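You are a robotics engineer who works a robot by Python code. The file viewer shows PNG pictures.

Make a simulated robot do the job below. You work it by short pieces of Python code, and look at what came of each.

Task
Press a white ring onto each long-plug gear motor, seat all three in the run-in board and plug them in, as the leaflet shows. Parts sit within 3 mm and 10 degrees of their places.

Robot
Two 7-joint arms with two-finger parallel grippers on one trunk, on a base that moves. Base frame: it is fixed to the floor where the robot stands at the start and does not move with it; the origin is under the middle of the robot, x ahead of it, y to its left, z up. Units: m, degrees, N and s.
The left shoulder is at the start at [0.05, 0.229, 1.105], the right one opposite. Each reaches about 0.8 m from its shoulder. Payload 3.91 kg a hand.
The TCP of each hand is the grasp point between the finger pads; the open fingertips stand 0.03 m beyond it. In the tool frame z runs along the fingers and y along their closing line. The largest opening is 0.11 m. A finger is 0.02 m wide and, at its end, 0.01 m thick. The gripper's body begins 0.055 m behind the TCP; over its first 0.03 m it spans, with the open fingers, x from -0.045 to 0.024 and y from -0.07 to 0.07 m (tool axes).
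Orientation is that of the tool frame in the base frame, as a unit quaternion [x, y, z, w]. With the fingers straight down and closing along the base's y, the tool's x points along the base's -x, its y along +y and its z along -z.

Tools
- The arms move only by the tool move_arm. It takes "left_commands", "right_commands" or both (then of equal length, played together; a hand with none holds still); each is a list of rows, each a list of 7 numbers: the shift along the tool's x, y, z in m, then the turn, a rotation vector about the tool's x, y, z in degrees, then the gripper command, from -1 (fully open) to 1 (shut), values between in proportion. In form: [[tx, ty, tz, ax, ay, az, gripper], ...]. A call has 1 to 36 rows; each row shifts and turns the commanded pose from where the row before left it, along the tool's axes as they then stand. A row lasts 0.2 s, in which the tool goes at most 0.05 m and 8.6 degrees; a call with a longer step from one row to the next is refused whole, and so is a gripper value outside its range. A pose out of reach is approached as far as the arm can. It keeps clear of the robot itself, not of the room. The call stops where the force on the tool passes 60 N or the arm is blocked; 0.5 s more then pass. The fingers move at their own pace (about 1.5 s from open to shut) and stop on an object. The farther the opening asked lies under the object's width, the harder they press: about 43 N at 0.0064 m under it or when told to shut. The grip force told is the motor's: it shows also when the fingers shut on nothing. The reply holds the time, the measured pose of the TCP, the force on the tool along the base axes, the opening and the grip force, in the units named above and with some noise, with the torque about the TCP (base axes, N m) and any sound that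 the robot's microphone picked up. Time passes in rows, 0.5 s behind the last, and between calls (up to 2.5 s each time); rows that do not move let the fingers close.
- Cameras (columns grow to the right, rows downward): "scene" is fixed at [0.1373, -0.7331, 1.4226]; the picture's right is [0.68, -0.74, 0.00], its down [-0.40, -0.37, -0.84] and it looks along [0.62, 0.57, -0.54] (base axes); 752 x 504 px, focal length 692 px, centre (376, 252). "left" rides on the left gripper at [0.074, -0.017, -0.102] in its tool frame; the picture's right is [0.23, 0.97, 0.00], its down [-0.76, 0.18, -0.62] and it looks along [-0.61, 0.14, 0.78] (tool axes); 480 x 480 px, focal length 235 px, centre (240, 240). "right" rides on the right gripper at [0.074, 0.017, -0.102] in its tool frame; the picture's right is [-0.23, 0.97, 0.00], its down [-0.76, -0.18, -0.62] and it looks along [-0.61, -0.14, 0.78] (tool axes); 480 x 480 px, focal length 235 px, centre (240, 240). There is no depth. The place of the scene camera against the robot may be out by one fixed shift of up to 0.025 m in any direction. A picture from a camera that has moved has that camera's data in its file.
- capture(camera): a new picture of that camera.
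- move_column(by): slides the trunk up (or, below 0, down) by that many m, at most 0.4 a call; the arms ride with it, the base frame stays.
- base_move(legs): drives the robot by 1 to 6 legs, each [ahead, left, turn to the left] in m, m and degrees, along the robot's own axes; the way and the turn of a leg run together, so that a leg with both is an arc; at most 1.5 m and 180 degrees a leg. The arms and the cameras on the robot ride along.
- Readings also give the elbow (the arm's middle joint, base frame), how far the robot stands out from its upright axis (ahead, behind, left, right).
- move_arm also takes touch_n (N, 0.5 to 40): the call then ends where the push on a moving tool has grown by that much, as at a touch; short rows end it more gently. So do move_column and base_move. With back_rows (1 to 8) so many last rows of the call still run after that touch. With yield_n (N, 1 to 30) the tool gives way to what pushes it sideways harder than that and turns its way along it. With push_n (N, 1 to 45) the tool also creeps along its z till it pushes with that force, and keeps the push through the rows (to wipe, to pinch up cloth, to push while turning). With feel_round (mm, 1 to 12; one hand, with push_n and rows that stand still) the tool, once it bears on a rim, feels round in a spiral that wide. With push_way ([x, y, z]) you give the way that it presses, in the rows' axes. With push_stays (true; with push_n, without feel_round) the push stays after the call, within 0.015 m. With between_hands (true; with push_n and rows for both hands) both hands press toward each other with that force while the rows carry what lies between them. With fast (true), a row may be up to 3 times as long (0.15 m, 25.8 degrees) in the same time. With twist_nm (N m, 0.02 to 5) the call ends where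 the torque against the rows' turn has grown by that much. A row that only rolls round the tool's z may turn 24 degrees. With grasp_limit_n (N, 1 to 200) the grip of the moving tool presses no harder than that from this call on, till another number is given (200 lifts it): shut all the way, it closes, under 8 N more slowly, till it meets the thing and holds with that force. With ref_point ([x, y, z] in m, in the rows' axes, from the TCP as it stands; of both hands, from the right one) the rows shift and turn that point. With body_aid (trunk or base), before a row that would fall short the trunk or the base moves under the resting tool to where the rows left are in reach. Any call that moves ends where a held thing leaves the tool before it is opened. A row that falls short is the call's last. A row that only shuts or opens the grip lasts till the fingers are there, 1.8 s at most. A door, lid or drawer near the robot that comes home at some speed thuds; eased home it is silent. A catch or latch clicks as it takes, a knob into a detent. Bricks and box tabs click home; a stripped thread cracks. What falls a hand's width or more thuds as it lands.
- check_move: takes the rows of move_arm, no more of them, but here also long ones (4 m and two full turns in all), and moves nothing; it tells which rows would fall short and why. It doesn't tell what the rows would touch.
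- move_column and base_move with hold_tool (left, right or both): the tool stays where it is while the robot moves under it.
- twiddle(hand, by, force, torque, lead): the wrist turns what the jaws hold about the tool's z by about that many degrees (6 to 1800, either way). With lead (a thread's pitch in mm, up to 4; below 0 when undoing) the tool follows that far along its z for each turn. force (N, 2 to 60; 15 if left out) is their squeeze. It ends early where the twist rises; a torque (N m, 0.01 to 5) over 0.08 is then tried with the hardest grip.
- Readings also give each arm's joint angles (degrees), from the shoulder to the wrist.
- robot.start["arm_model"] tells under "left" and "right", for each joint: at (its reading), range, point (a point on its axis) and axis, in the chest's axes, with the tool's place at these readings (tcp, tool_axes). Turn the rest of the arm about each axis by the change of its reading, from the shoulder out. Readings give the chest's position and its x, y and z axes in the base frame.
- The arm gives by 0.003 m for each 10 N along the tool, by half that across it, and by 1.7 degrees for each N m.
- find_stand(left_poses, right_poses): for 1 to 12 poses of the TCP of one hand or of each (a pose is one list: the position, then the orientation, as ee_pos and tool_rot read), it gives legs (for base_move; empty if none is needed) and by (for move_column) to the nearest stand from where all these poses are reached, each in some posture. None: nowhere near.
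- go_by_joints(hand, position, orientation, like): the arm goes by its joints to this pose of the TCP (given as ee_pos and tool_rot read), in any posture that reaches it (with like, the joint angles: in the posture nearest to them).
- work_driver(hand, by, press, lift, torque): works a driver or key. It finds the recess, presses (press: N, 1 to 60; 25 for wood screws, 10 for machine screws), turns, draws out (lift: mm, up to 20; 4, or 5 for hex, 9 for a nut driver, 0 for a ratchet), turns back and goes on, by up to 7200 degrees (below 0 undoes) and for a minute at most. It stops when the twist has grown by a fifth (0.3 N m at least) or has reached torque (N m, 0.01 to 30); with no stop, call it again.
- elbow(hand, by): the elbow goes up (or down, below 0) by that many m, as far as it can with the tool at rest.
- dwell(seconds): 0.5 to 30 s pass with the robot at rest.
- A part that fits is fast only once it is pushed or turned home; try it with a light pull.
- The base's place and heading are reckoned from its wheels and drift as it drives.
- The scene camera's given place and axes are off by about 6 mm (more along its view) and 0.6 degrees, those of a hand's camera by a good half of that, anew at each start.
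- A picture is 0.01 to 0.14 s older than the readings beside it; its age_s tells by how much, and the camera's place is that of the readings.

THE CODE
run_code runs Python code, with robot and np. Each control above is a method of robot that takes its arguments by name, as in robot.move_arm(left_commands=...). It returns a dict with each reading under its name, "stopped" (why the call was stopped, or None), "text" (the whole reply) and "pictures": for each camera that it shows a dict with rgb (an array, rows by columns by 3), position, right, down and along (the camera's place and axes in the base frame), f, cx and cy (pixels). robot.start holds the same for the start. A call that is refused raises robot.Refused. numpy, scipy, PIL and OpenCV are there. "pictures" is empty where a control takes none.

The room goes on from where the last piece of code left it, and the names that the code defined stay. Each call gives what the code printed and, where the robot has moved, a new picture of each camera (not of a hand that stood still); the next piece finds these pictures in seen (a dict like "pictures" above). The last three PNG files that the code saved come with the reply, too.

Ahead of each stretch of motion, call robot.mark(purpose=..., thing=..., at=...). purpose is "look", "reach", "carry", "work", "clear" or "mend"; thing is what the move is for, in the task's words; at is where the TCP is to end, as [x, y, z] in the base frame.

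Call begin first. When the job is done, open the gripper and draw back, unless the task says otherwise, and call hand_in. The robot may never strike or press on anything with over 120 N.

Request:
begin()

```text
The code runs in /workdir/runs/start0.
time_s: 0.0
left_ee_pos: [0.5198, 0.0973, 1.1248]
left_tool_rot: [0.001, 1.0, 0.0, 0.0]
left_force: [-0.2, -0.1, -0.1]
left_moment: [0.03, -0.04, -0.03]
left_gripper_width: 0.1101
left_grip_force: 0.0
left_joint angles: [110.5, 18.4, -83.7, 67.0, -76.4, 109.0, -128.1]
left_elbow: [0.3327, 0.3086, 1.213]
right_ee_pos: [0.3926, -0.277, 1.1388]
right_tool_rot: [0.0, 1.0, 0.001, 0.0]
right_force: [-0.1, 0.1, 0.0]
right_moment: [-0.03, 0.02, 0.06]
right_gripper_width: 0.1099
right_grip_force: 0.0
right_joint angles: [-18.7, 135.6, 37.1, 102.7, -46.2, 89.6, -144.9]
right_elbow: [0.139, -0.436, 1.3177]
trunk travel left (down, up): [-0.325, 0.178]
robot x, y, heading: [-0.0016, -0.0001, 0.2]
stands out: [0.568, 0.295, 0.374, 0.512]
chest position: [-0.0001, -0.0001, 1.1054]
chest axes: [[1.0, 0.0, 0.0], [0.0, 1.0, 0.0], [0.0, 0.0, 1.0]]
at 0 s; pictures: scene, right, left
```

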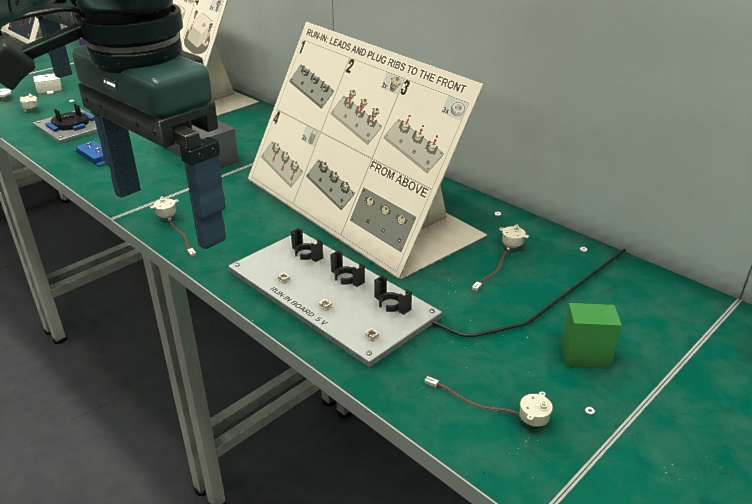

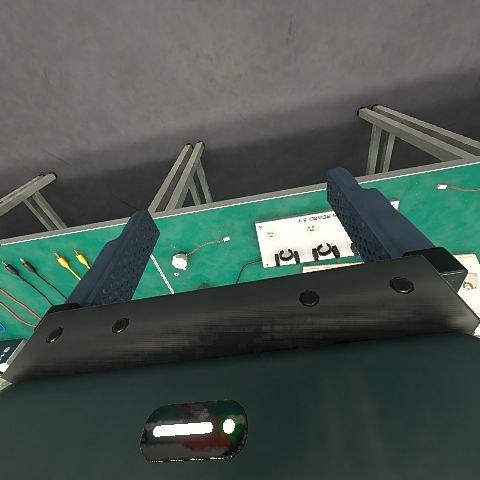

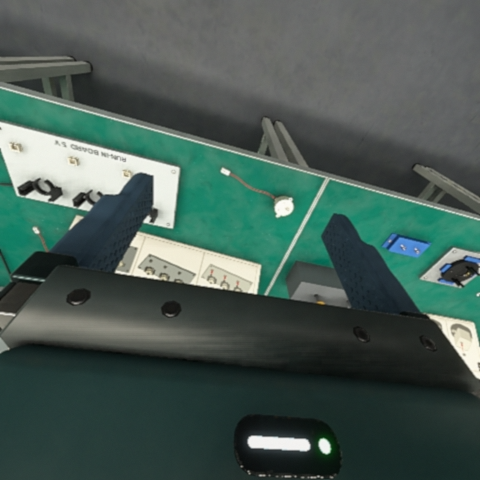

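```python
from PIL import Image
import os, json
print(robot.start.keys())
print(robot.start['text'])
P=robot.start['pictures']
for k,v in P.items():
    print(k,{a:b for a,b in v.items() if a!='rgb'})
def crop(pic,box,s,name):
    im=Image.fromarray(np.asarray(pic['rgb']).astype('uint8')).crop(box)
    im=im.resize((int(im.width*s),int(im.height*s)),Image.LANCZOS); im.save(name)
crop(P['scene'],(240,10,500,290),4,'a.png')
crop(P['scene'],(210,190,470,380),5,'b.png')
crop(P['scene'],(400,180,660,450),4,'c.png')
print(os.getcwd(), os.listdir('.'))
print(robot.start['arm_model'])
```

```text
dict_keys(['stopped', 'text', 'time_s', 'left_ee_pos', 'left_tool_rot', 'left_force', 'left_moment', 'left_gripper_width', 'left_grip_force', 'left_joint angles', 'left_elbow', 'right_ee_pos', 'right_tool_rot', 'right_force', 'right_moment', 'right_gripper_width', 'right_grip_force', 'right_joint angles', 'right_elbow', 'trunk travel left (down, up)', 'robot x, y, heading', 'stands out', 'chest position', 'chest axes', 'pictures', 'arm_model'])
time_s: 0.0
left_ee_pos: [0.5198, 0.0973, 1.1248]
left_tool_rot: [0.001, 1.0, 0.0, 0.0]
left_force: [-0.2, -0.1, -0.1]
left_moment: [0.03, -0.04, -0.03]
left_gripper_width: 0.1101
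left_grip_force: 0.0
left_joint angles: [110.5, 18.4, -83.7, 67.0, -76.4, 109.0, -128.1]
left_elbow: [0.3327, 0.3086, 1.213]
right_ee_pos: [0.3926, -0.277, 1.1388]
right_tool_rot: [0.0, 1.0, 0.001, 0.0]
right_force: [-0.1, 0.1, 0.0]
right_moment: [-0.03, 0.02, 0.06]
right_gripper_width: 0.1099
right_grip_force: 0.0
right_joint angles: [-18.7, 135.6, 37.1, 102.7, -46.2, 89.6, -144.9]
right_elbow: [0.139, -0.436, 1.3177]
trunk travel left (down, up): [-0.325, 0.178]
robot x, y, heading: [-0.0016, -0.0001, 0.2]
stands out: [0.568, 0.295, 0.374, 0.512]
chest position: [-0.0001, -0.0001, 1.1054]
chest axes: [[1.0, 0.0, 0.0], [0.0, 1.0, 0.0], [0.0, 0.0, 1.0]]
scene {'position': array([ 0.1373, -0.7331,  1.4226]), 'right': array([ 0.6776, -0.7354,  0.    ]), 'down': array([-0.3986, -0.3673, -0.8403]), 'along': array([ 0.618 ,  0.5694, -0.5421]), 'f': 692.4, 'cx': 376.0, 'cy': 252.0, 'age_s': 0.04}
right {'position': array([ 0.319 , -0.2594,  1.2401]), 'right': array([0.2283, 0.9736, 0.0015]), 'down': array([ 0.7607, -0.1795,  0.6237]), 'along': array([ 0.6075, -0.1413, -0.7816]), 'f': 234.9, 'cx': 240.0, 'cy': 240.0, 'age_s': 0.018}
left {'position': array([0.4449, 0.083 , 1.2263]), 'right': array([-2.272e-01,  9.738e-01, -9.000e-04]), 'down': array([0.7619, 0.1784, 0.6226]), 'along': array([ 0.6066,  0.1408, -0.7824]), 'f': 234.9, 'cx': 240.0, 'cy': 240.0, 'age_s': 0.025}
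/workdir/runs/start0 ['now.json', '.link', '.new', 'a.png', '.mark', 'c.png', '.shown', 'printed.txt', 'pics', 'b.png']
{'left': {'at': [110.55, 18.41, -83.72, 66.95, -76.38, 109.0, -128.09], 'range': [[-66.0, 170.0], [-23.0, 147.0], [-147.0, 147.0], [2.0, 144.0], [-164.0, 164.0], [-115.0, 115.0], [-172.0, 172.0]], 'point': [[0.05, 0.1646, 0.0], [0.05, 0.229, 0.0], [0.1326, 0.2584, 0.031], [0.3305, 0.308, 0.1075], [0.4009, 0.2498, 0.1432], [0.5198, 0.098, 0.2097], [0.5198, 0.098, 0.1547]], 'axis': [[0.0, -1.0, 0.0], [-0.351, 0.0, 0.9364], [-0.8885, -0.3158, -0.333], [0.3812, -0.1038, -0.9186], [-0.583, 0.7442, -0.326], [0.7871, 0.6169, 0.0005], [-0.0007, 0.0001, 1.0]], 'slides': [False, False, False, False, False, False, False], 'tcp': [0.5199, 0.098, 0.0197], 'tool_axes': [[-1.0, 0.0, -0.0007], [0.0, 1.0, -0.0001], [0.0007, -0.0001, -1.0]]}, 'right': {'at': [-18.7, 135.61, 37.14, 102.66, -46.19, 89.56, -144.94], 'range': [[-66.0, 170.0], [-23.0, 147.0], [-147.0, 147.0], [2.0, 144.0], [-164.0, 164.0], [-115.0, 115.0], [-172.0, 172.0]], 'point': [[0.05, -0.1646, 0.0], [0.05, -0.229, 0.0], [0.0713, -0.2941, 0.0629], [0.1388, -0.4372, 0.2127], [0.2258, -0.3939, 0.2259], [0.3928, -0.2767, 0.2244], [0.3928, -0.2767, 0.1694]], 'axis': [[0.0, -1.0, 0.0], [-0.9472, 0.0, 0.3206], [0.2291, -0.6995, 0.6769], [-0.3931, 0.5697, 0.7218], [0.8187, 0.5742, -0.0074], [-0.5742, 0.8187, 0.0002], [0.0002, 0.0004, -1.0]], 'slides': [False, False, False, False, False, False, False], 'tcp': [0.3929, -0.2767, 0.0344], 'tool_axes': [[-1.0, 0.0003, -0.0002], [0.0003, 1.0, 0.0004], [0.0002, 0.0004, -1.0]]}}
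at 0 s; pictures: a.png, b.png, c.png
```

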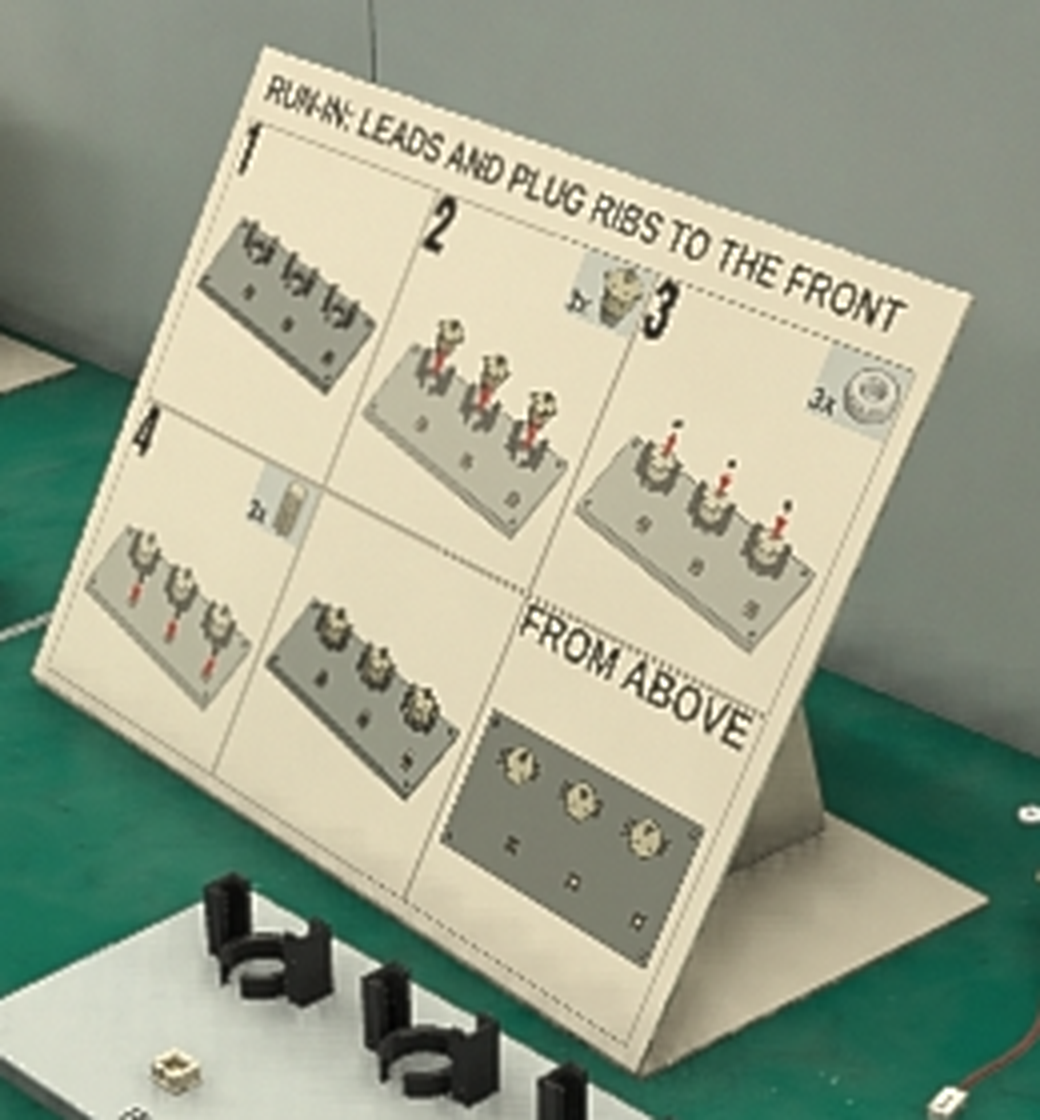

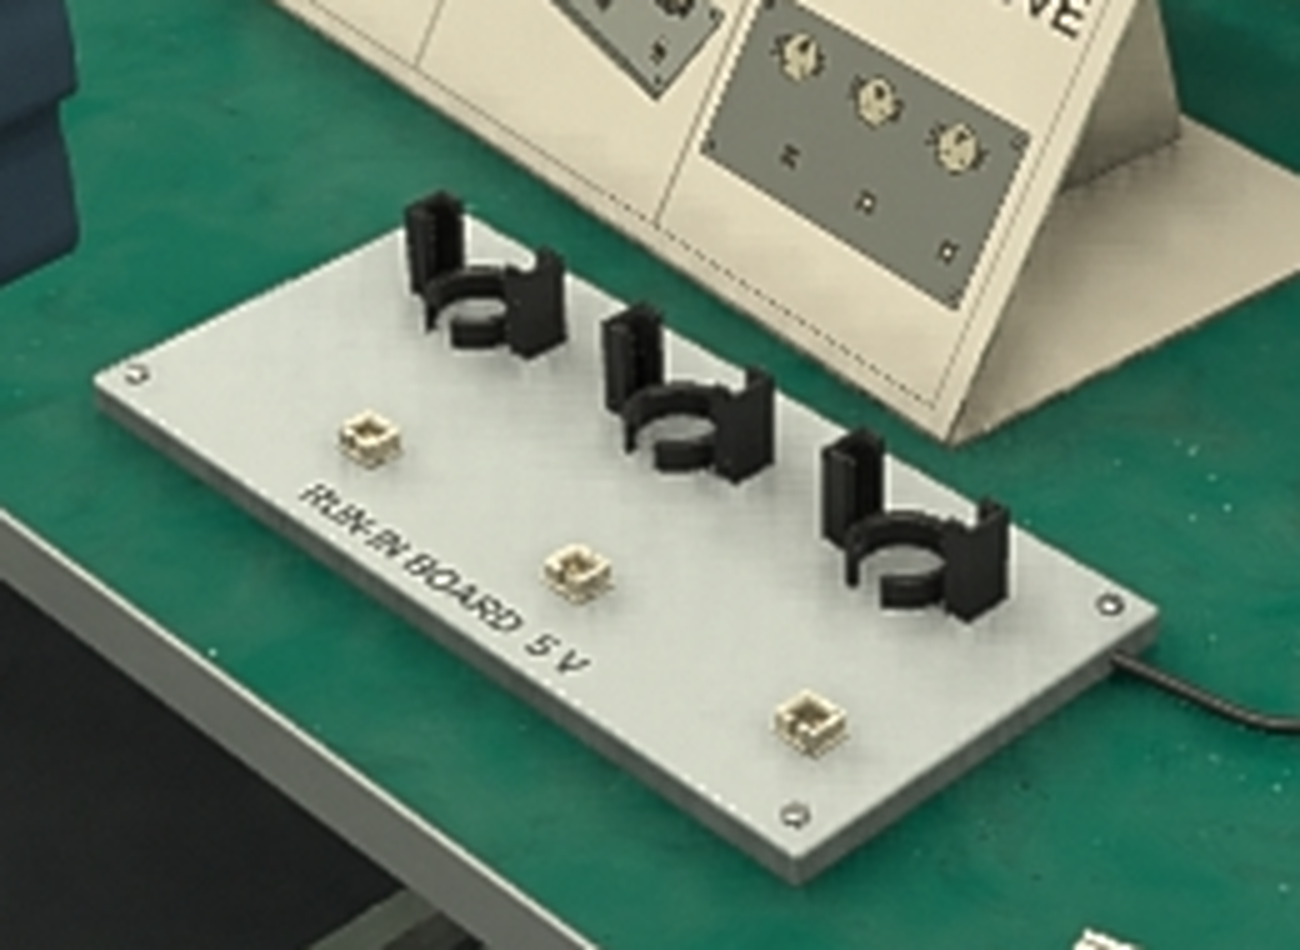

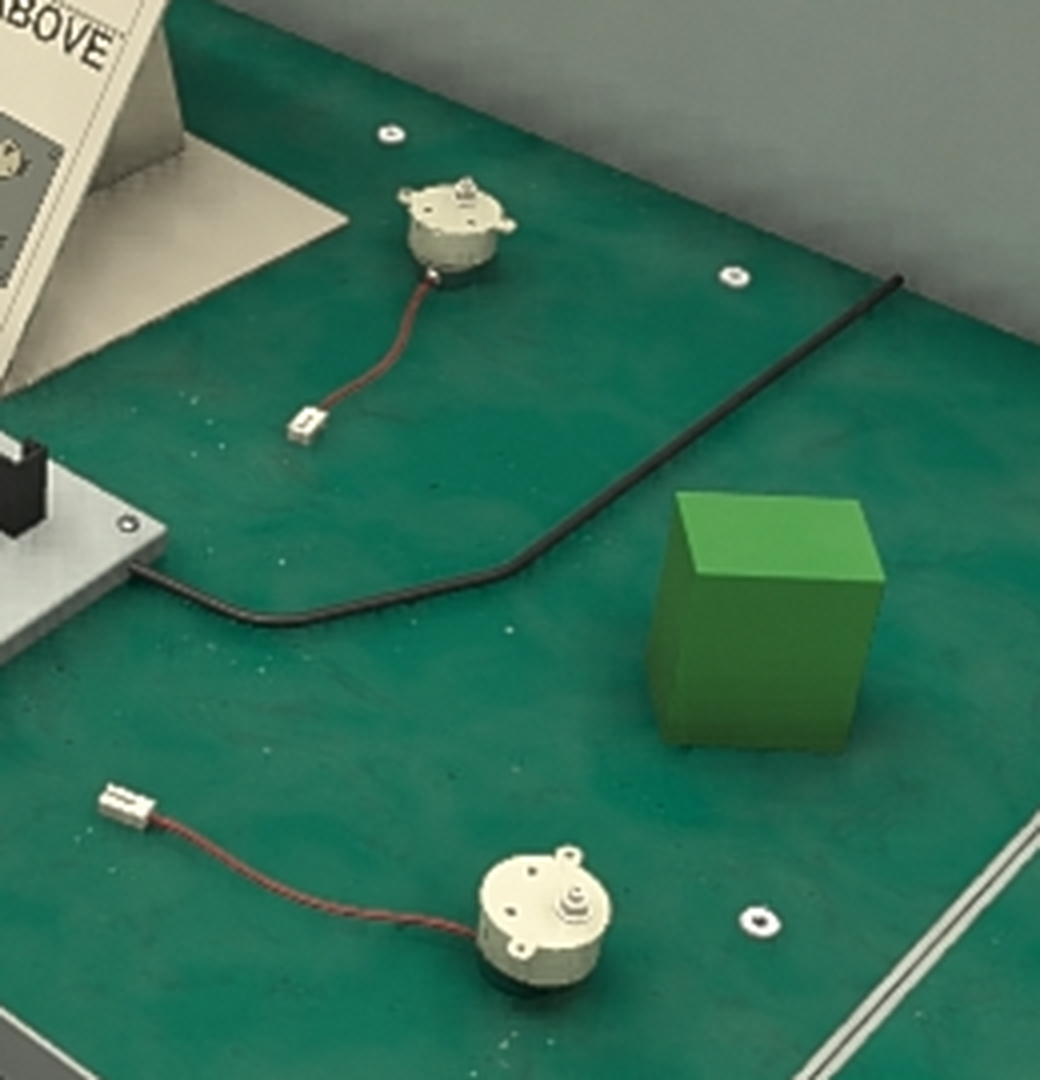

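```python
def avgcap(cam,n=8):
    ims=[];p=None
    for i in range(n):
        r=robot.capture(camera=cam); p=r['pictures'][cam]; ims.append(np.asarray(p['rgb']).astype(float))
    p=dict(p); p['rgb']=np.mean(ims,0); 
    return p,r
S,r=avgcap('scene',8)
print(r['text'])
crop(S,(110,110,260,280),6,'a.png')
crop(S,(325,55,475,180),8,'b.png')
crop(S,(250,115,425,260),7,'c.png')
```

```text
taken
at 0 s; pictures: a.png, b.png, c.png
```

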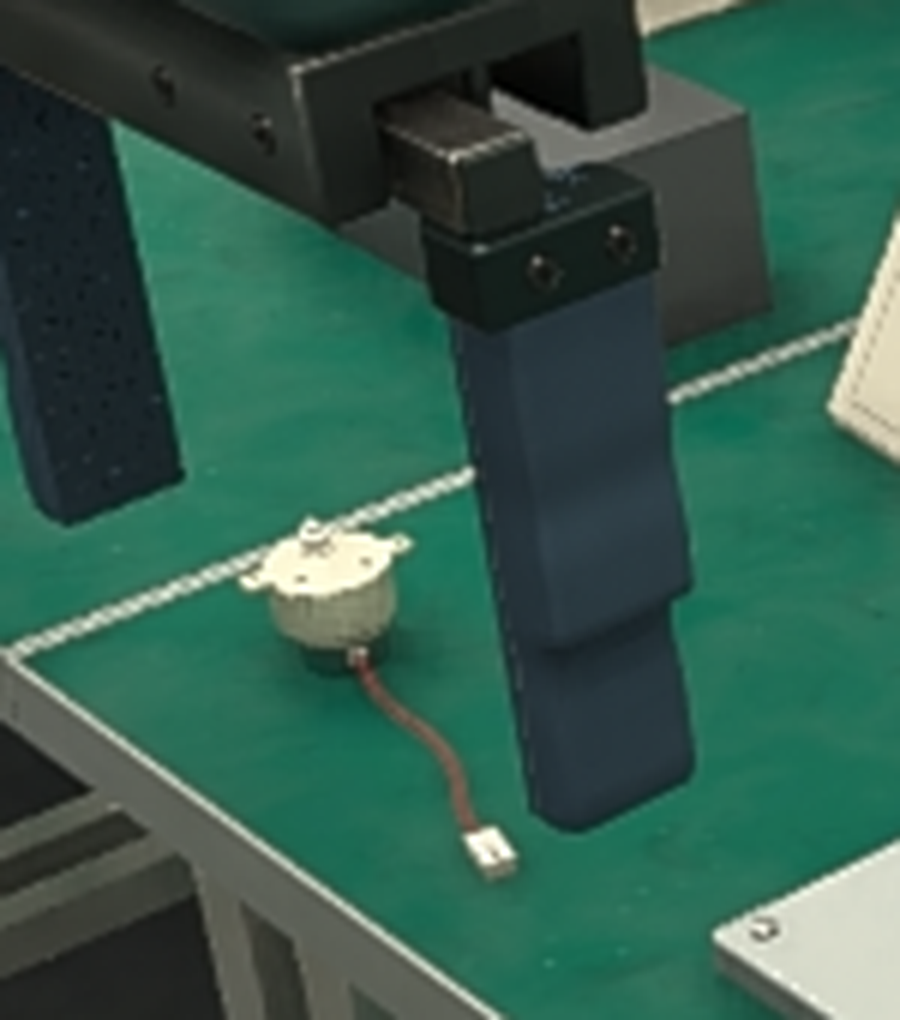

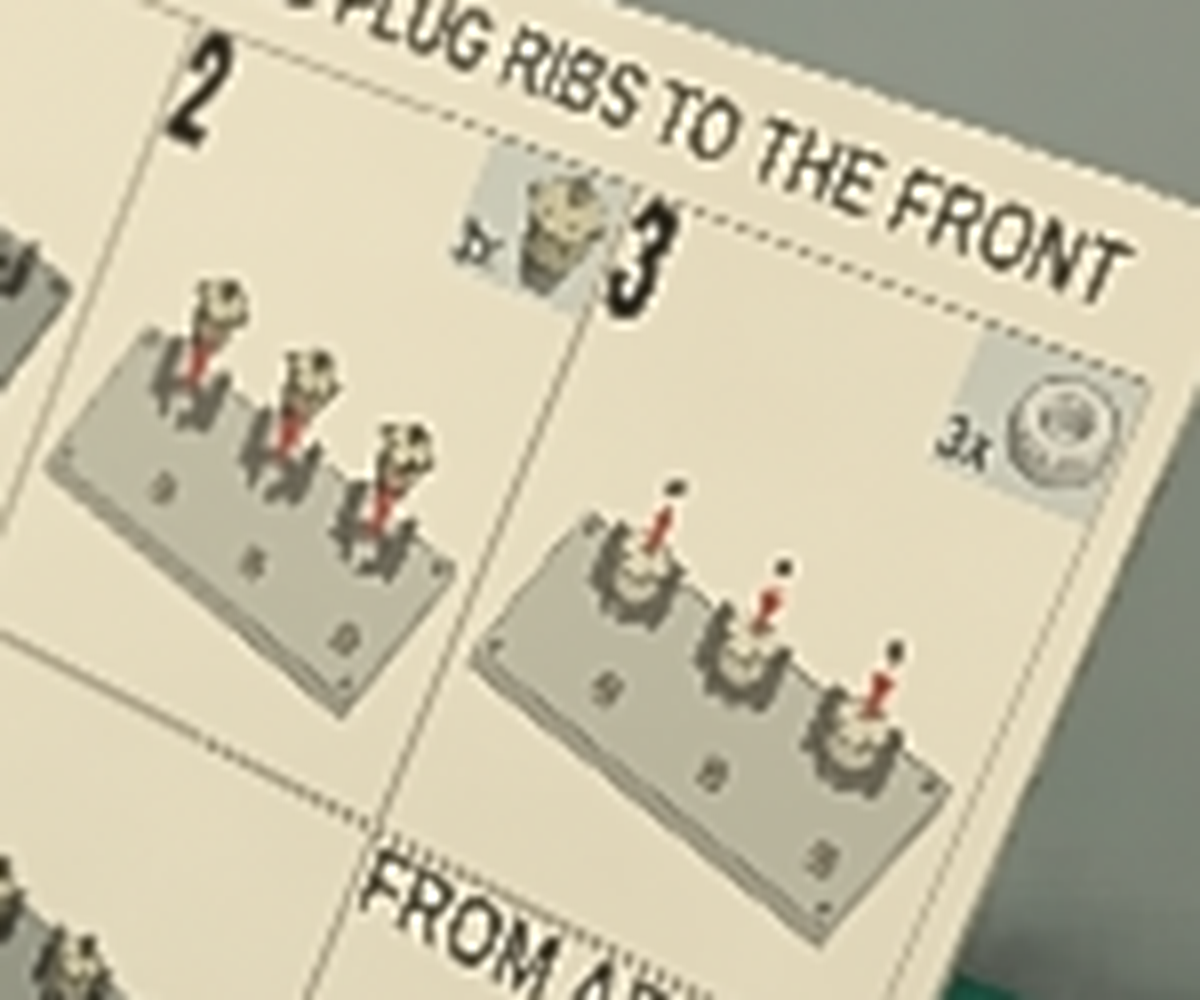

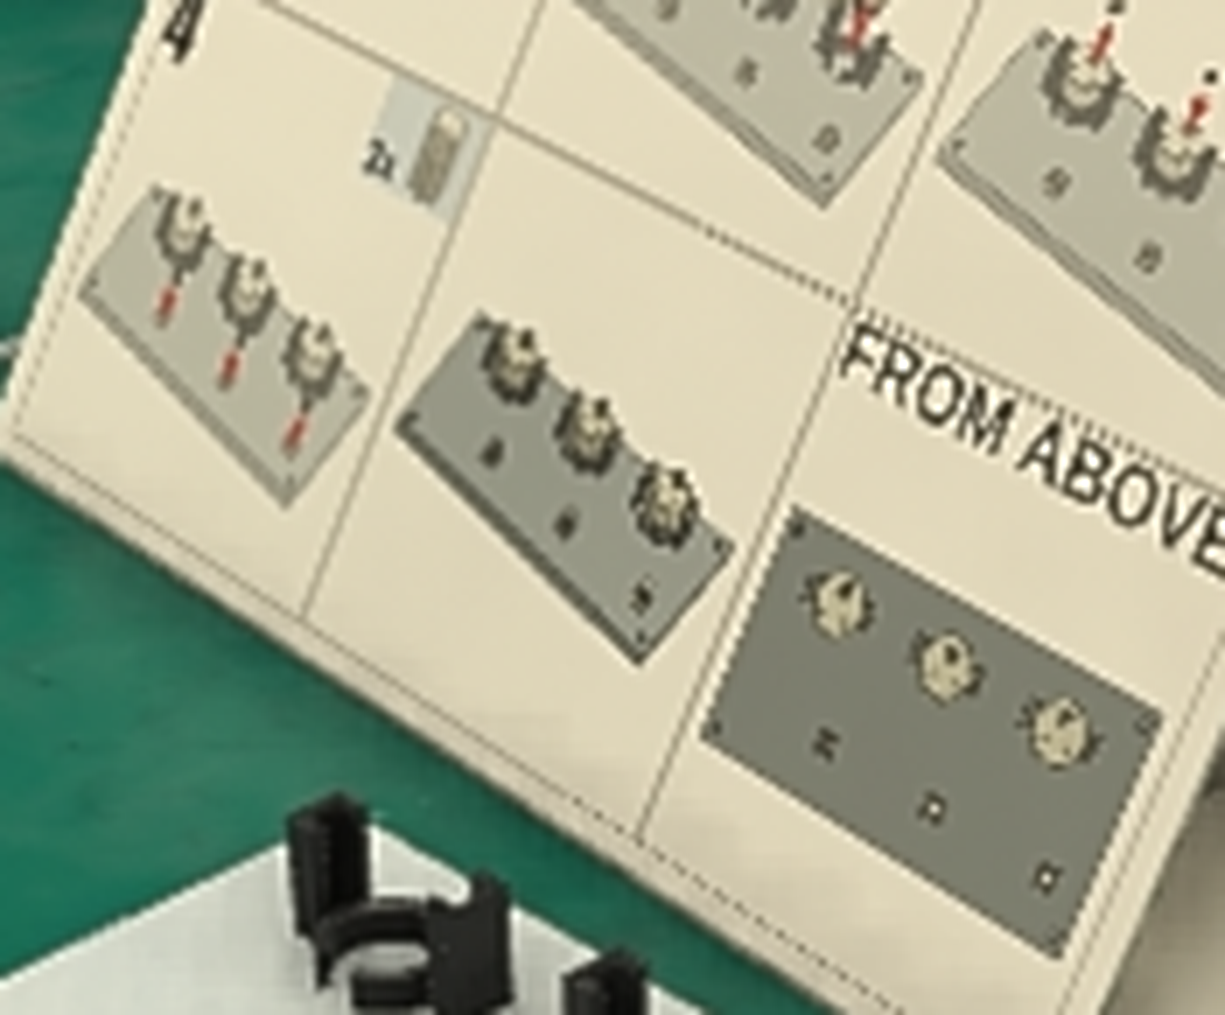

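```python
import cv2
from scipy.spatial.transform import Rotation as Rot
from scipy.optimize import least_squares
from PIL import ImageDraw
np.set_printoptions(precision=4,suppress=True,linewidth=160)
L0,_=avgcap('left',8); R0,_=avgcap('right',8)
def ray(p,u,v):
    d=np.array(p['along'])+np.array(p['right'])*(u-p['cx'])/p['f']+np.array(p['down'])*(v-p['cy'])/p['f']
    return np.array(p['position'],float),d/np.linalg.norm(d)
def onz(p,u,v,z):
    o,d=ray(p,u,v); return o+d*(z-o[2])/d[2]
def proj(p,X):
    d=np.asarray(X,float)-p['position']; z=d@p['along']
    return np.stack([p['cx']+p['f']*(d@p['right'])/z,p['cy']+p['f']*(d@p['down'])/z],-1)
def tri(obs):
    A=np.zeros((3,3));b=np.zeros(3)
    for p,u,v in obs:
        o,d=ray(p,u,v);M=np.eye(3)-np.outer(d,d);A+=M;b+=M@o
    X=np.linalg.solve(A,b)
    return X,[np.round(proj(p,X)-[u,v],1) for p,u,v in obs]
def zoom(pic,box,s,name,pts=None,grid=10,gamma=1.0,lines=None):
    a=np.clip(np.asarray(pic['rgb']).astype(float),0,255)
    a=255*(a/255)**gamma
    im=Image.fromarray(a.round().astype('uint8')).crop(box)
    im=im.resize((int(im.width*s),int(im.height*s)),Image.BICUBIC)
    d=ImageDraw.Draw(im)
    if grid:
        for x in range((box[0]//grid+1)*grid,box[2],grid):
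            d.line([((x-box[0])*s,0),((x-box[0])*s,8)],fill=(255,255,0)); d.text(((x-box[0])*s+2,8),str(x),fill=(255,255,0))
        for y in range((box[1]//grid+1)*grid,box[3],grid):
            d.line([(0,(y-box[1])*s),(8,(y-box[1])*s)],fill=(255,255,0)); d.text((10,(y-box[1])*s-5),str(y),fill=(255,255,0))
    if pts is not None:
        for u,v in np.asarray(pts).reshape(-1,2):
            x,y=(u-box[0])*s,(v-box[1])*s
            d.ellipse([x-2,y-2,x+2,y+2],fill=(255,0,255))
    if lines is not None:
        for ln in lines:
            d.line([((u-box[0])*s,(v-box[1])*s) for u,v in ln],fill=(255,0,255),width=1)
    im.save(name)
zoom(L0,(0,100,320,310),4,'a.png',grid=20)
zoom(R0,(160,170,480,300),4,'b.png',grid=20)
```

```text
at 0 s; pictures: a.png, b.png
```

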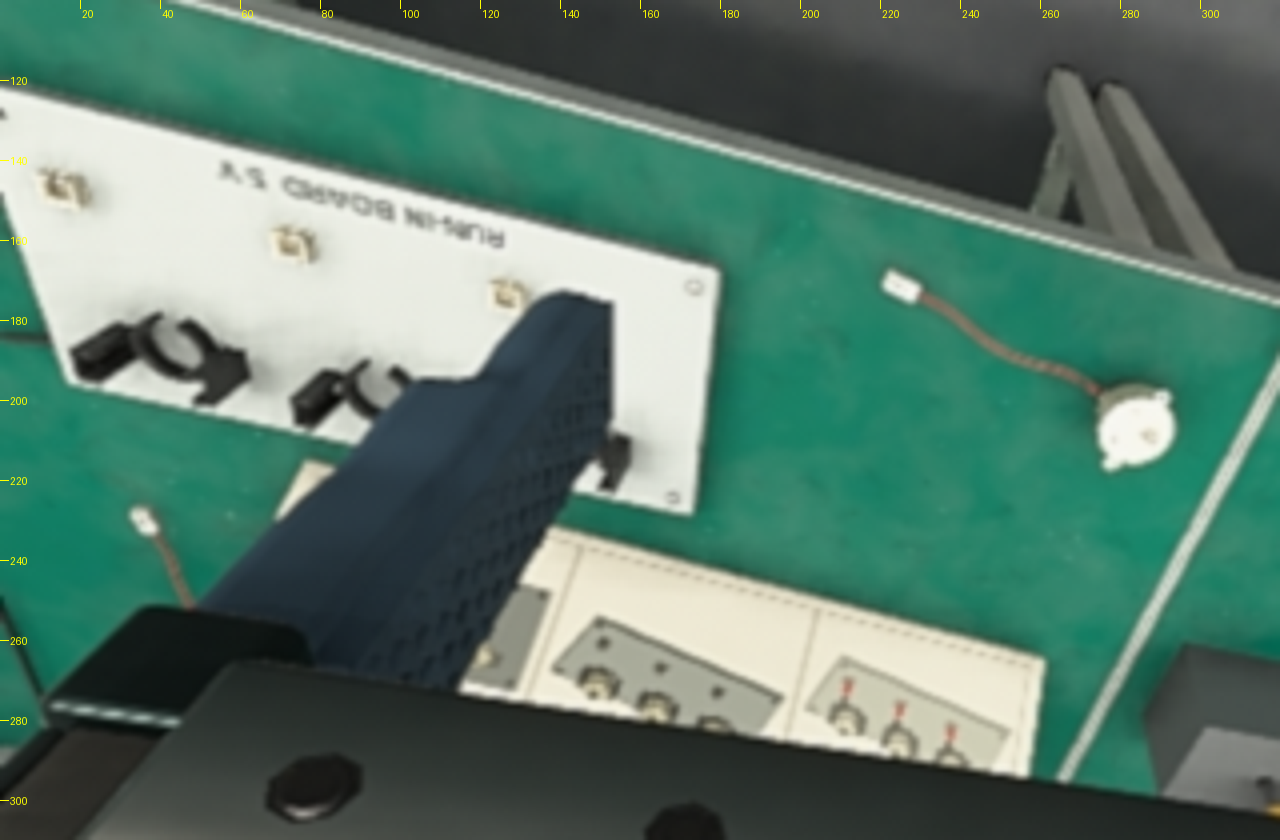

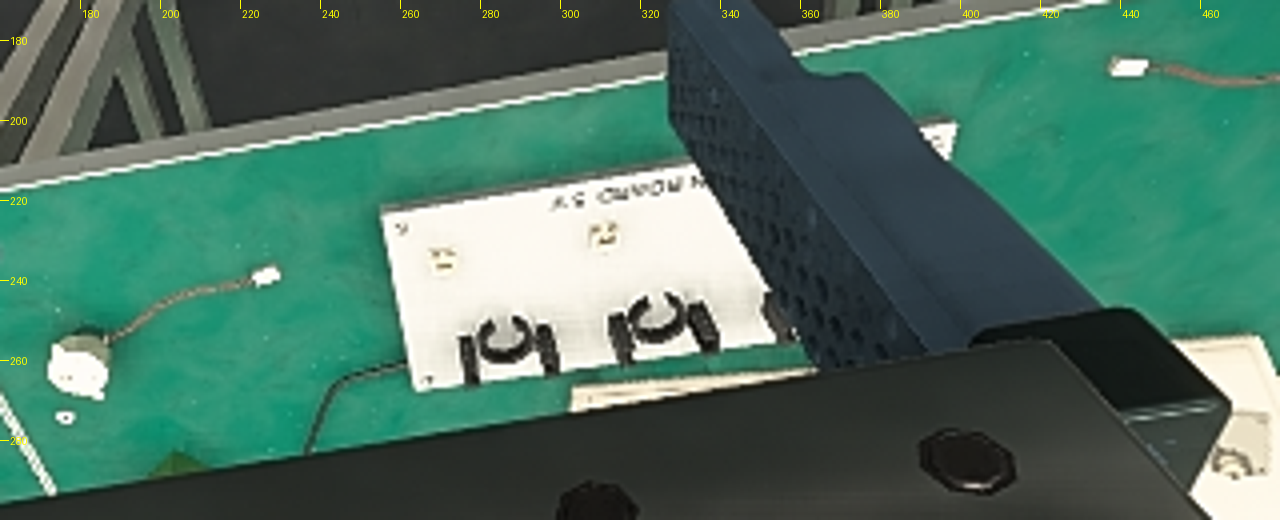

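```python
F={'FL':[(S,229,265.6),(L0,180,167.5),(R0,399.25,201)],
'FR':[(S,369,360.6),(R0,255.25,223)],
'BR':[(S,441.6,311.4),(L0,17,195.75),(R0,263.75,267.75)],
'sockL':[(S,284,275.6),(L0,126.75,173.75)],
'sockM':[(S,325.4,302.6),(L0,72.75,161.5),(R0,310.75,229)],
'sockR':[(S,372,332),(L0,15,147.5),(R0,270.75,235)],
'plugL':[(S,110+490/6,110+848/6),(L0,225.4,171.5),(R0,442.3,186.8)],
'plugFR':[(S,400+127/4,180+804/4),(R0,226.3,238.7)],
'plugBR':[(S,400+307/4,180+421/4),(L0,36,230.2)],
'ringFR':[(S,590,410.3),(R0,176.4,274.3)],
'motL':[(S,110+327/6,110+563/6),(L0,284,206.7)],
'motFR':[(S,400+545/4,180+903/4),(R0,179.6,262)],
'leafL':[(S,248.5,179),(L0,261.5,265),(R0,475,254.3)],
'leafR':[(S,400,278.5),(L0,76.5,215.2),(R0,303,266.5)],
}
for k,o in F.items():
    print(k,*tri(o))
    if len(o)==3: print('    hands only',*tri(o[1:]))
```

```text
FL [0.6212 0.011  0.8302] [array([1.6, 7.4]), array([-3.4,  0.2]), array([8. , 1.5])]
    hands only [0.6324 0.0119 0.803 ] [array([-0.2,  0.5]), array([ 0.1, -0.4])]
FR [ 0.5973 -0.2915  0.8467] [array([-3.6,  4.4]), array([0.2, 3.4])]
BR [ 0.7509 -0.2892  0.8261] [array([-0.9,  8.4]), array([-4.2,  0.9]), array([3.7, 2.4])]
    hands only [ 0.7618 -0.2989  0.8058] [array([ 0.1, -0.2]), array([-0. ,  0.2])]
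sockL [ 0.6518 -0.071   0.8433] [array([-2.9,  2.8]), array([-1.2,  3.2])]
sockM [ 0.6495 -0.1669  0.8346] [array([0.5, 8.6]), array([-4.8, -0.2]), array([6. , 2.6])]
    hands only [ 0.6604 -0.1743  0.8095] [array([ 0.2, -0.4]), array([-0. ,  0.3])]
sockR [ 0.647  -0.2552  0.8335] [array([-0.6,  8.8]), array([-5.4, -0.2]), array([4.9, 2.8])]
    hands only [ 0.6559 -0.2651  0.8108] [array([ 0.3, -0.5]), array([-0. ,  0.5])]
plugL [0.61   0.0897 0.8271] [array([2.3, 6.9]), array([-2.8, -0.5]), array([9.4, 1.6])]
    hands only [0.6227 0.0955 0.7968] [array([-0.1,  0.1]), array([ 0.1, -0.1])]
plugFR [ 0.6325 -0.363   0.8341] [array([-3.3,  4.5]), array([0.3, 3. ])]
plugBR [ 0.8422 -0.2791  0.8229] [array([-3.1,  4.9]), array([-1.6,  3.7])]
ringFR [ 0.7273 -0.5239  0.8226] [array([-3.5,  6.2]), array([0.3, 3.2])]
motL [0.6361 0.2051 0.8682] [array([-1.7,  1.2]), array([-0.9,  1.8])]
motFR [ 0.6665 -0.4846  0.848 ] [array([-4.1,  6.6]), array([0.3, 3.7])]
leafL [0.8214 0.2177 0.8278] [array([0.7, 7.3]), array([-2.2,  1.4]), array([7.7, 2.2])]
    hands only [0.8467 0.2327 0.7955] [array([-0.1,  0.2]), array([ 0. , -0.2])]
leafR [ 0.7772 -0.1908  0.8198] [array([-0.7,  8.6]), array([-3.4,  1. ]), array([4.2, 2.6])]
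    hands only [ 0.7899 -0.1975  0.7977] [array([ 0.2, -0.3]), array([-0. ,  0.3])]
at 0 s; pictures: none, as the robot has not moved
```

```python
def adj(p,dp,dr):
    q=dict(p); R=Rot.from_rotvec(dr).as_matrix()
    q['position']=np.array(p['position'])+dp
    for k in('right','down','along'): q[k]=R@np.array(p[k])
    return q
names=list(F); X0=np.array([tri(F[k])[0] for k in names])
def res(x):
    cams={id(S):adj(S,x[0:3],x[3:6]),id(L0):adj(L0,x[6:9],x[9:12]),id(R0):adj(R0,x[12:15],x[15:18])}
    X=x[18:].reshape(-1,3); r=[]
    for k,Xi in zip(names,X):
        for p,u,v in F[k]: r+=list((proj(cams[id(p)],Xi)-[u,v])/0.5)
    r+=list(x[0:3]/0.018)+list(x[3:6]/np.radians(.5))+list(x[6:9]/.002)+list(x[9:12]/np.radians(.3))+list(x[12:15]/.002)+list(x[15:18]/np.radians(.3))
    z=[X[names.index(k)][2] for k in('FL','FR','BR')]; r+=list((z-np.mean(z))/0.0003)
    z=[X[names.index(k)][2] for k in('plugL','plugFR','plugBR')]; r+=list((z-np.mean(z))/0.0005)
    return np.array(r)
sol=least_squares(res,np.r_[np.zeros(18),X0.ravel()]); x=sol.x
print(sol.cost,x[:18].reshape(-1,3))
for k,Xi in zip(names,x[18:].reshape(-1,3)): print(k,Xi)
Sadj=(x[0:3].copy(),x[3:6].copy()); Sc=adj(S,*Sadj)
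zt=0.795
for k,(u,v,z) in {'ringB1':(497.6,213.3,zt+.002),'ringB2':(583.6,249,zt+.002),'ringF':(590,410.3,zt+.002),'motBR':(400+457/4,180+208/4,zt+.03),'green1':(400+678/4,180+493/4,zt+.06),'green_b1':(400+668/4,180+745/4,zt),'green_b2':(400+843/4,180+750/4,zt),'green_b3':(400+645/4,180+660/4,zt),'wall':(625,250,zt),'leafbaseBR':(487,234.5,zt),'edge':(111,219,zt),'edge2':(490,503,zt)}.items(): print(k,onz(Sc,u,v,z))
```

```text
9.09735712236726 [[-0.0033 -0.016  -0.0238]
 [-0.0032  0.0003 -0.0019]
 [ 0.0004 -0.0004 -0.0005]
 [ 0.0038  0.0015  0.0007]
 [-0.0004  0.0006  0.0008]
 [-0.0006  0.002   0.0012]]
FL [0.6318 0.0131 0.8018]
FR [ 0.6192 -0.2933  0.8019]
BR [ 0.763  -0.2985  0.8019]
sockL [ 0.6626 -0.08    0.8104]
sockM [ 0.6596 -0.1722  0.8095]
sockR [ 0.6565 -0.2639  0.8094]
plugL [0.6219 0.0973 0.7954]
plugFR [ 0.6508 -0.3709  0.7952]
plugBR [ 0.8548 -0.2932  0.7954]
ringFR [ 0.7438 -0.5386  0.7904]
motL [0.6575 0.2232 0.82  ]
motFR [ 0.6823 -0.4984  0.8159]
leafL [0.8465 0.2348 0.7937]
leafR [ 0.7912 -0.1968  0.7948]
ringB1 [ 1.0545 -0.1947  0.797 ]
ringB2 [ 1.0519 -0.3621  0.797 ]
ringF [ 0.7369 -0.5409  0.797 ]
motBR [ 0.9796 -0.2741  0.825 ]
green1 [ 0.8329 -0.4499  0.855 ]
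green_b1 [ 0.7888 -0.4814  0.795 ]
green_b2 [ 0.8246 -0.5237  0.795 ]
green_b3 [ 0.8206 -0.4549  0.795 ]
wall [ 1.0976 -0.4113  0.795 ]
leafbaseBR [ 0.986  -0.2203  0.795 ]
edge [0.5874 0.2863 0.795 ]
edge2 [ 0.5509 -0.5274  0.795 ]
at 0 s; pictures: none, as the robot has not moved
```

```python
zt=0.792
for u,v in [(188,146),(200,144),(364,110),(377,108),(48,175),(55,175)]: print('R floor',u,v,onz(R0,u,v,0))
for u,v in [(266,118),(278,122),(88,66),(420,168)]: print('L floor',u,v,onz(L0,u,v,0))
for u,v in [(57,340),(45,335),(200,492),(328,402),(343,415)]: print('S floor',u,v,onz(Sc,u,v,0))
for u,v in [(0,244),(160,217),(400,174),(479,161)]: print('R edge',onz(R0,u,v,zt))
for u,v in [(0,88),(328,178),(479,218)]: print('L edge',onz(L0,u,v,zt))
def quat(yaw,tilt=0):
    # yaw: turn about base z from the start orientation; tilt about the tool y
    return (Rot.from_euler('z',yaw,degrees=True)*Rot.from_quat([0,1,0,0])*Rot.from_euler('y',tilt,degrees=True))
def pose(p,yaw,tilt=0): return list(p)+list(quat(yaw,tilt).as_quat())
for nm,ps in {'B1':[pose([1.055,-.195,.823],0)],'B1_90':[pose([1.055,-.195,.823],90)],'B2':[pose([1.052,-.362,.823],0)],'motBR':[pose([.98,-.274,.835],90)],'hold':[pose([.735,-.267,.85],90),pose([.735,-.175,.85],90),pose([.68,-.5,.835],0)]}.items():
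    r=robot.find_stand(right_poses=ps); print(nm,r['text'])
r=robot.find_stand(right_poses=[pose([1.055,-.195,.823],90),pose([1.052,-.362,.823],90),pose([.98,-.274,.835],90),pose([.735,-.267,.85],90),pose([.735,-.083,.87],90),pose([.68,-.5,.835],0)],left_poses=[pose([.657,.223,.835],0),pose([.735,-.083,.85],-90)]); print(r['text'])
zoom(S,(0,0,376,504),2.5,'a.png',grid=20,gamma=.6)
zoom(R0,(0,60,480,300),3,'b.png',grid=20,gamma=.6)
```

```text
R floor 188 146 [ 0.6226 -0.602   0.    ]
R floor 200 144 [ 0.6273 -0.539   0.    ]
R floor 364 110 [0.6571 0.2604 0.    ]
R floor 377 108 [0.6623 0.3188 0.    ]
R floor 48 175 [ 0.5921 -1.4112  0.    ]
R floor 55 175 [ 0.6009 -1.3736  0.    ]
L floor 266 118 [0.6509 0.2559 0.    ]
L floor 278 122 [0.6544 0.3167 0.    ]
L floor 88 66 [ 0.6316 -0.5301  0.    ]
L floor 420 168 [0.6954 1.131  0.    ]
S floor 57 340 [0.6847 1.0943 0.    ]
S floor 45 335 [0.6707 1.1449 0.    ]
S floor 200 492 [0.6506 0.2985 0.    ]
S floor 328 402 [1.0694 0.2865 0.    ]
S floor 343 415 [ 1.063   0.2214 -0.    ]
R edge [ 0.5436 -0.9201  0.792 ]
R edge [ 0.5609 -0.5014  0.792 ]
R edge [0.5765 0.0089 0.792 ]
R edge [0.5834 0.1524 0.792 ]
L edge [ 0.5717 -0.2725  0.792 ]
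L edge [0.5918 0.2933 0.792 ]
L edge [0.6018 0.6583 0.792 ]
B1 legs: [[0.375, 0.0, 0.0], [0.0, 0.0, 60.0]]
by: -0.2
B1_90 legs: [[0.375, 0.0, 0.0], [0.0, 0.0, 60.0]]
by: -0.2
B2 legs: [[0.375, -0.15, 0.0], [0.0, 0.0, 60.0]]
by: -0.2
motBR legs: [[0.375, 0.0, 0.0], [0.0, 0.0, 30.0]]
by: 0.0
hold legs: [[0.225, -0.075, 0.0]]
by: 0.0
legs: [[0.375, -0.15, 0.0], [0.0, 0.0, 30.0]]
by: -0.2
at 0 s; pictures: scene, a.png, b.png
```

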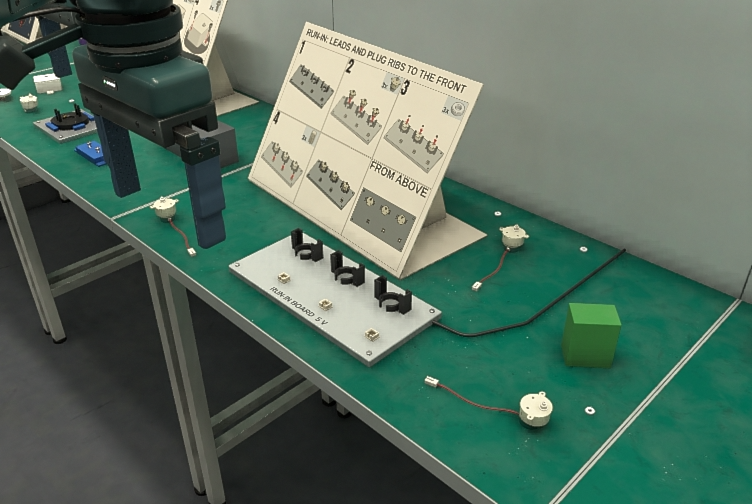

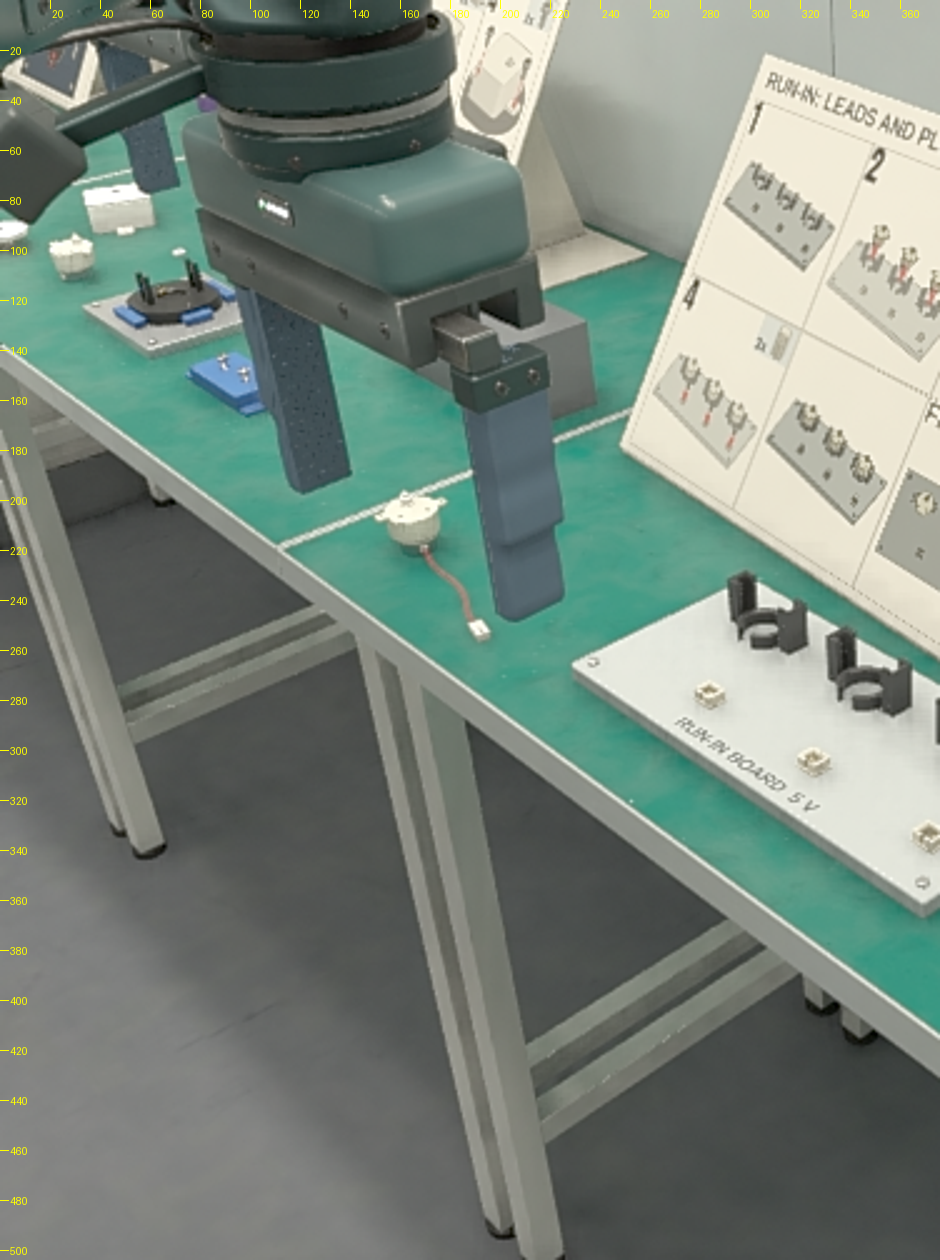

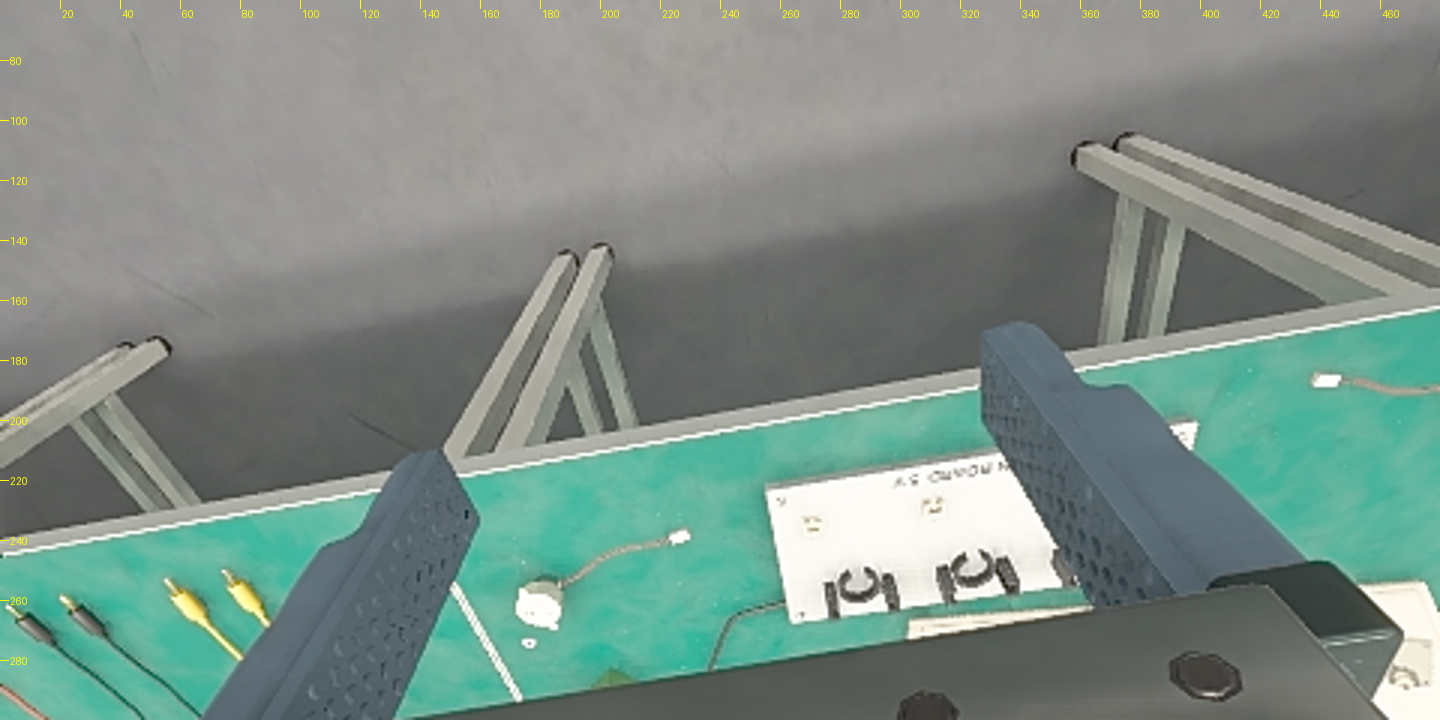

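```python
AM=robot.start['arm_model']
def rotm(a,t):
    K=np.array([[0,-a[2],a[1]],[a[2],0,-a[0]],[-a[1],a[0],0]]); return np.eye(3)+np.sin(t)*K+(1-np.cos(t))*K@K
KM={}
for h in AM:
    m=AM[h]; ax=np.array(m['axis']); ax/=np.linalg.norm(ax,axis=1)[:,None]
    KM[h]=dict(at=np.array(m['at']),rng=np.array(m['range']),pt=np.array(m['point']),ax=ax,tcp=np.array(m['tcp']),R=Rot.from_matrix(np.array(m['tool_axes']).T).as_matrix())
def fk(h,q):
    m=KM[h]; R=np.eye(3); t=np.zeros(3); pts=[]; axs=[]
    for i in range(7):
        pts.append(R@m['pt'][i]+t); axs.append(R@m['ax'][i])
        Ri=rotm(m['ax'][i],np.radians(q[i]-m['at'][i])); ti=m['pt'][i]-Ri@m['pt'][i]
        t=R@ti+t; R=R@Ri
    return R@m['tcp']+t,R@m['R'],np.array(pts),np.array(axs)
def ik(h,p,R,q0,it=60):
    q=np.array(q0,float); m=KM[h]; lo,hi=m['rng'][:,0],m['rng'][:,1]
    for k in range(it):
        pp,RR,pts,axs=fk(h,q)
        e=np.r_[p-pp,0.3*Rot.from_matrix(R@RR.T).as_rotvec()]
        if np.linalg.norm(e)<1e-4: break
        J=np.vstack([np.cross(axs,pp-pts).T,0.3*axs.T])
        w=np.ones(7)
        for _ in range(2):
            Jw=J*w; dq=w*(Jw.T@np.linalg.solve(Jw@Jw.T+1e-4*np.eye(6),e))
            bad=((q<=lo+1.01)&(dq<0))|((q>=hi-1.01)&(dq>0))
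            if not bad.any(): break
            w[bad]=0
        dq=np.degrees(dq); dq*=min(1,15/max(1e-9,abs(dq).max()))
        q=np.clip(q+dq,lo+1,hi-1)
    return q,np.linalg.norm(e)
def tochest(st,p,R):
    Rz=Rot.from_euler('z',st[2],degrees=True).as_matrix(); return Rz.T@(np.array(p)-[st[0],st[1],st[3]]),Rz.T@R
def toworld(st,p):
    Rz=Rot.from_euler('z',st[2],degrees=True).as_matrix(); return np.asarray(p)@Rz.T+[st[0],st[1],st[3]]
for h in KM:
    m=KM[h]; s=m['pt'][1]; 
    for q4 in (2,10,20,30,40,60,144):
        q=m['at'].copy(); q[3]=q4; print(h,q4,np.linalg.norm(fk(h,q)[2][5]-s).round(4),end='; ')
    print()
    print(fk(h,np.array([0,0,0,0,0,0,0.]))[:3])
zoom(S,(500,375,610,440),11,'a.png')
zoom(S,(465,200,600,300),9,'b.png')
zoom(S,(360,265,430,345),14,'c.png',gamma=.6)
for nm,(u,v) in {'TL':(306,21.5),'TR':(483,84)}.items():
    o,d=ray(Sc,u,v); print(nm,[ (o+d*t).round(3) for t in (0.9,1.0,1.1,1.2,1.3,1.35)])
```

```text
left 2 0.6105; left 10 0.6111; left 20 0.6076; left 30 0.5995; left 40 0.5869; left 60 0.5483; left 144 0.2268; 
(array([ 0.05  ,  0.229 , -0.7999]), array([[-1.    , -0.0001, -0.0001],
       [-0.0001,  1.    , -0.0001],
       [ 0.0001, -0.0001, -1.    ]]), array([[ 0.05  ,  0.1646,  0.    ],
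       [ 0.05  ,  0.229 ,  0.    ],
       [ 0.05  ,  0.229 , -0.093 ],
       [ 0.0701,  0.229 , -0.31  ],
       [ 0.05  ,  0.2289, -0.406 ],
       [ 0.05  ,  0.2289, -0.6099],
       [ 0.05  ,  0.229 , -0.6649]]))
right 2 0.6106; right 10 0.6111; right 20 0.6077; right 30 0.5996; right 40 0.5869; right 60 0.5483; right 144 0.2268; 
(array([ 0.0499, -0.2291, -0.8   ]), array([[-1.    , -0.    , -0.0002],
       [-0.    ,  1.    ,  0.    ],
       [ 0.0002,  0.    , -1.    ]]), array([[ 0.05  , -0.1646,  0.    ],
       [ 0.05  , -0.229 ,  0.    ],
       [ 0.05  , -0.2289, -0.093 ],
       [ 0.07  , -0.229 , -0.31  ],
       [ 0.0499, -0.229 , -0.4059],
       [ 0.0499, -0.2291, -0.61  ],
       [ 0.0499, -0.229 , -0.665 ]]))
TL [array([ 0.715, -0.1  ,  1.173]), array([ 0.78 , -0.028,  1.148]), array([0.844, 0.045, 1.123]), array([0.909, 0.117, 1.098]), array([0.973, 0.189, 1.073]), array([1.006, 0.225, 1.061])]
TR [array([ 0.844, -0.28 ,  1.105]), array([ 0.922, -0.228,  1.072]), array([ 1.001, -0.176,  1.039]), array([ 1.08 , -0.124,  1.006]), array([ 1.159, -0.072,  0.974]), array([ 1.198, -0.046,  0.957])]
at 0 s; pictures: a.png, b.png, c.png
```

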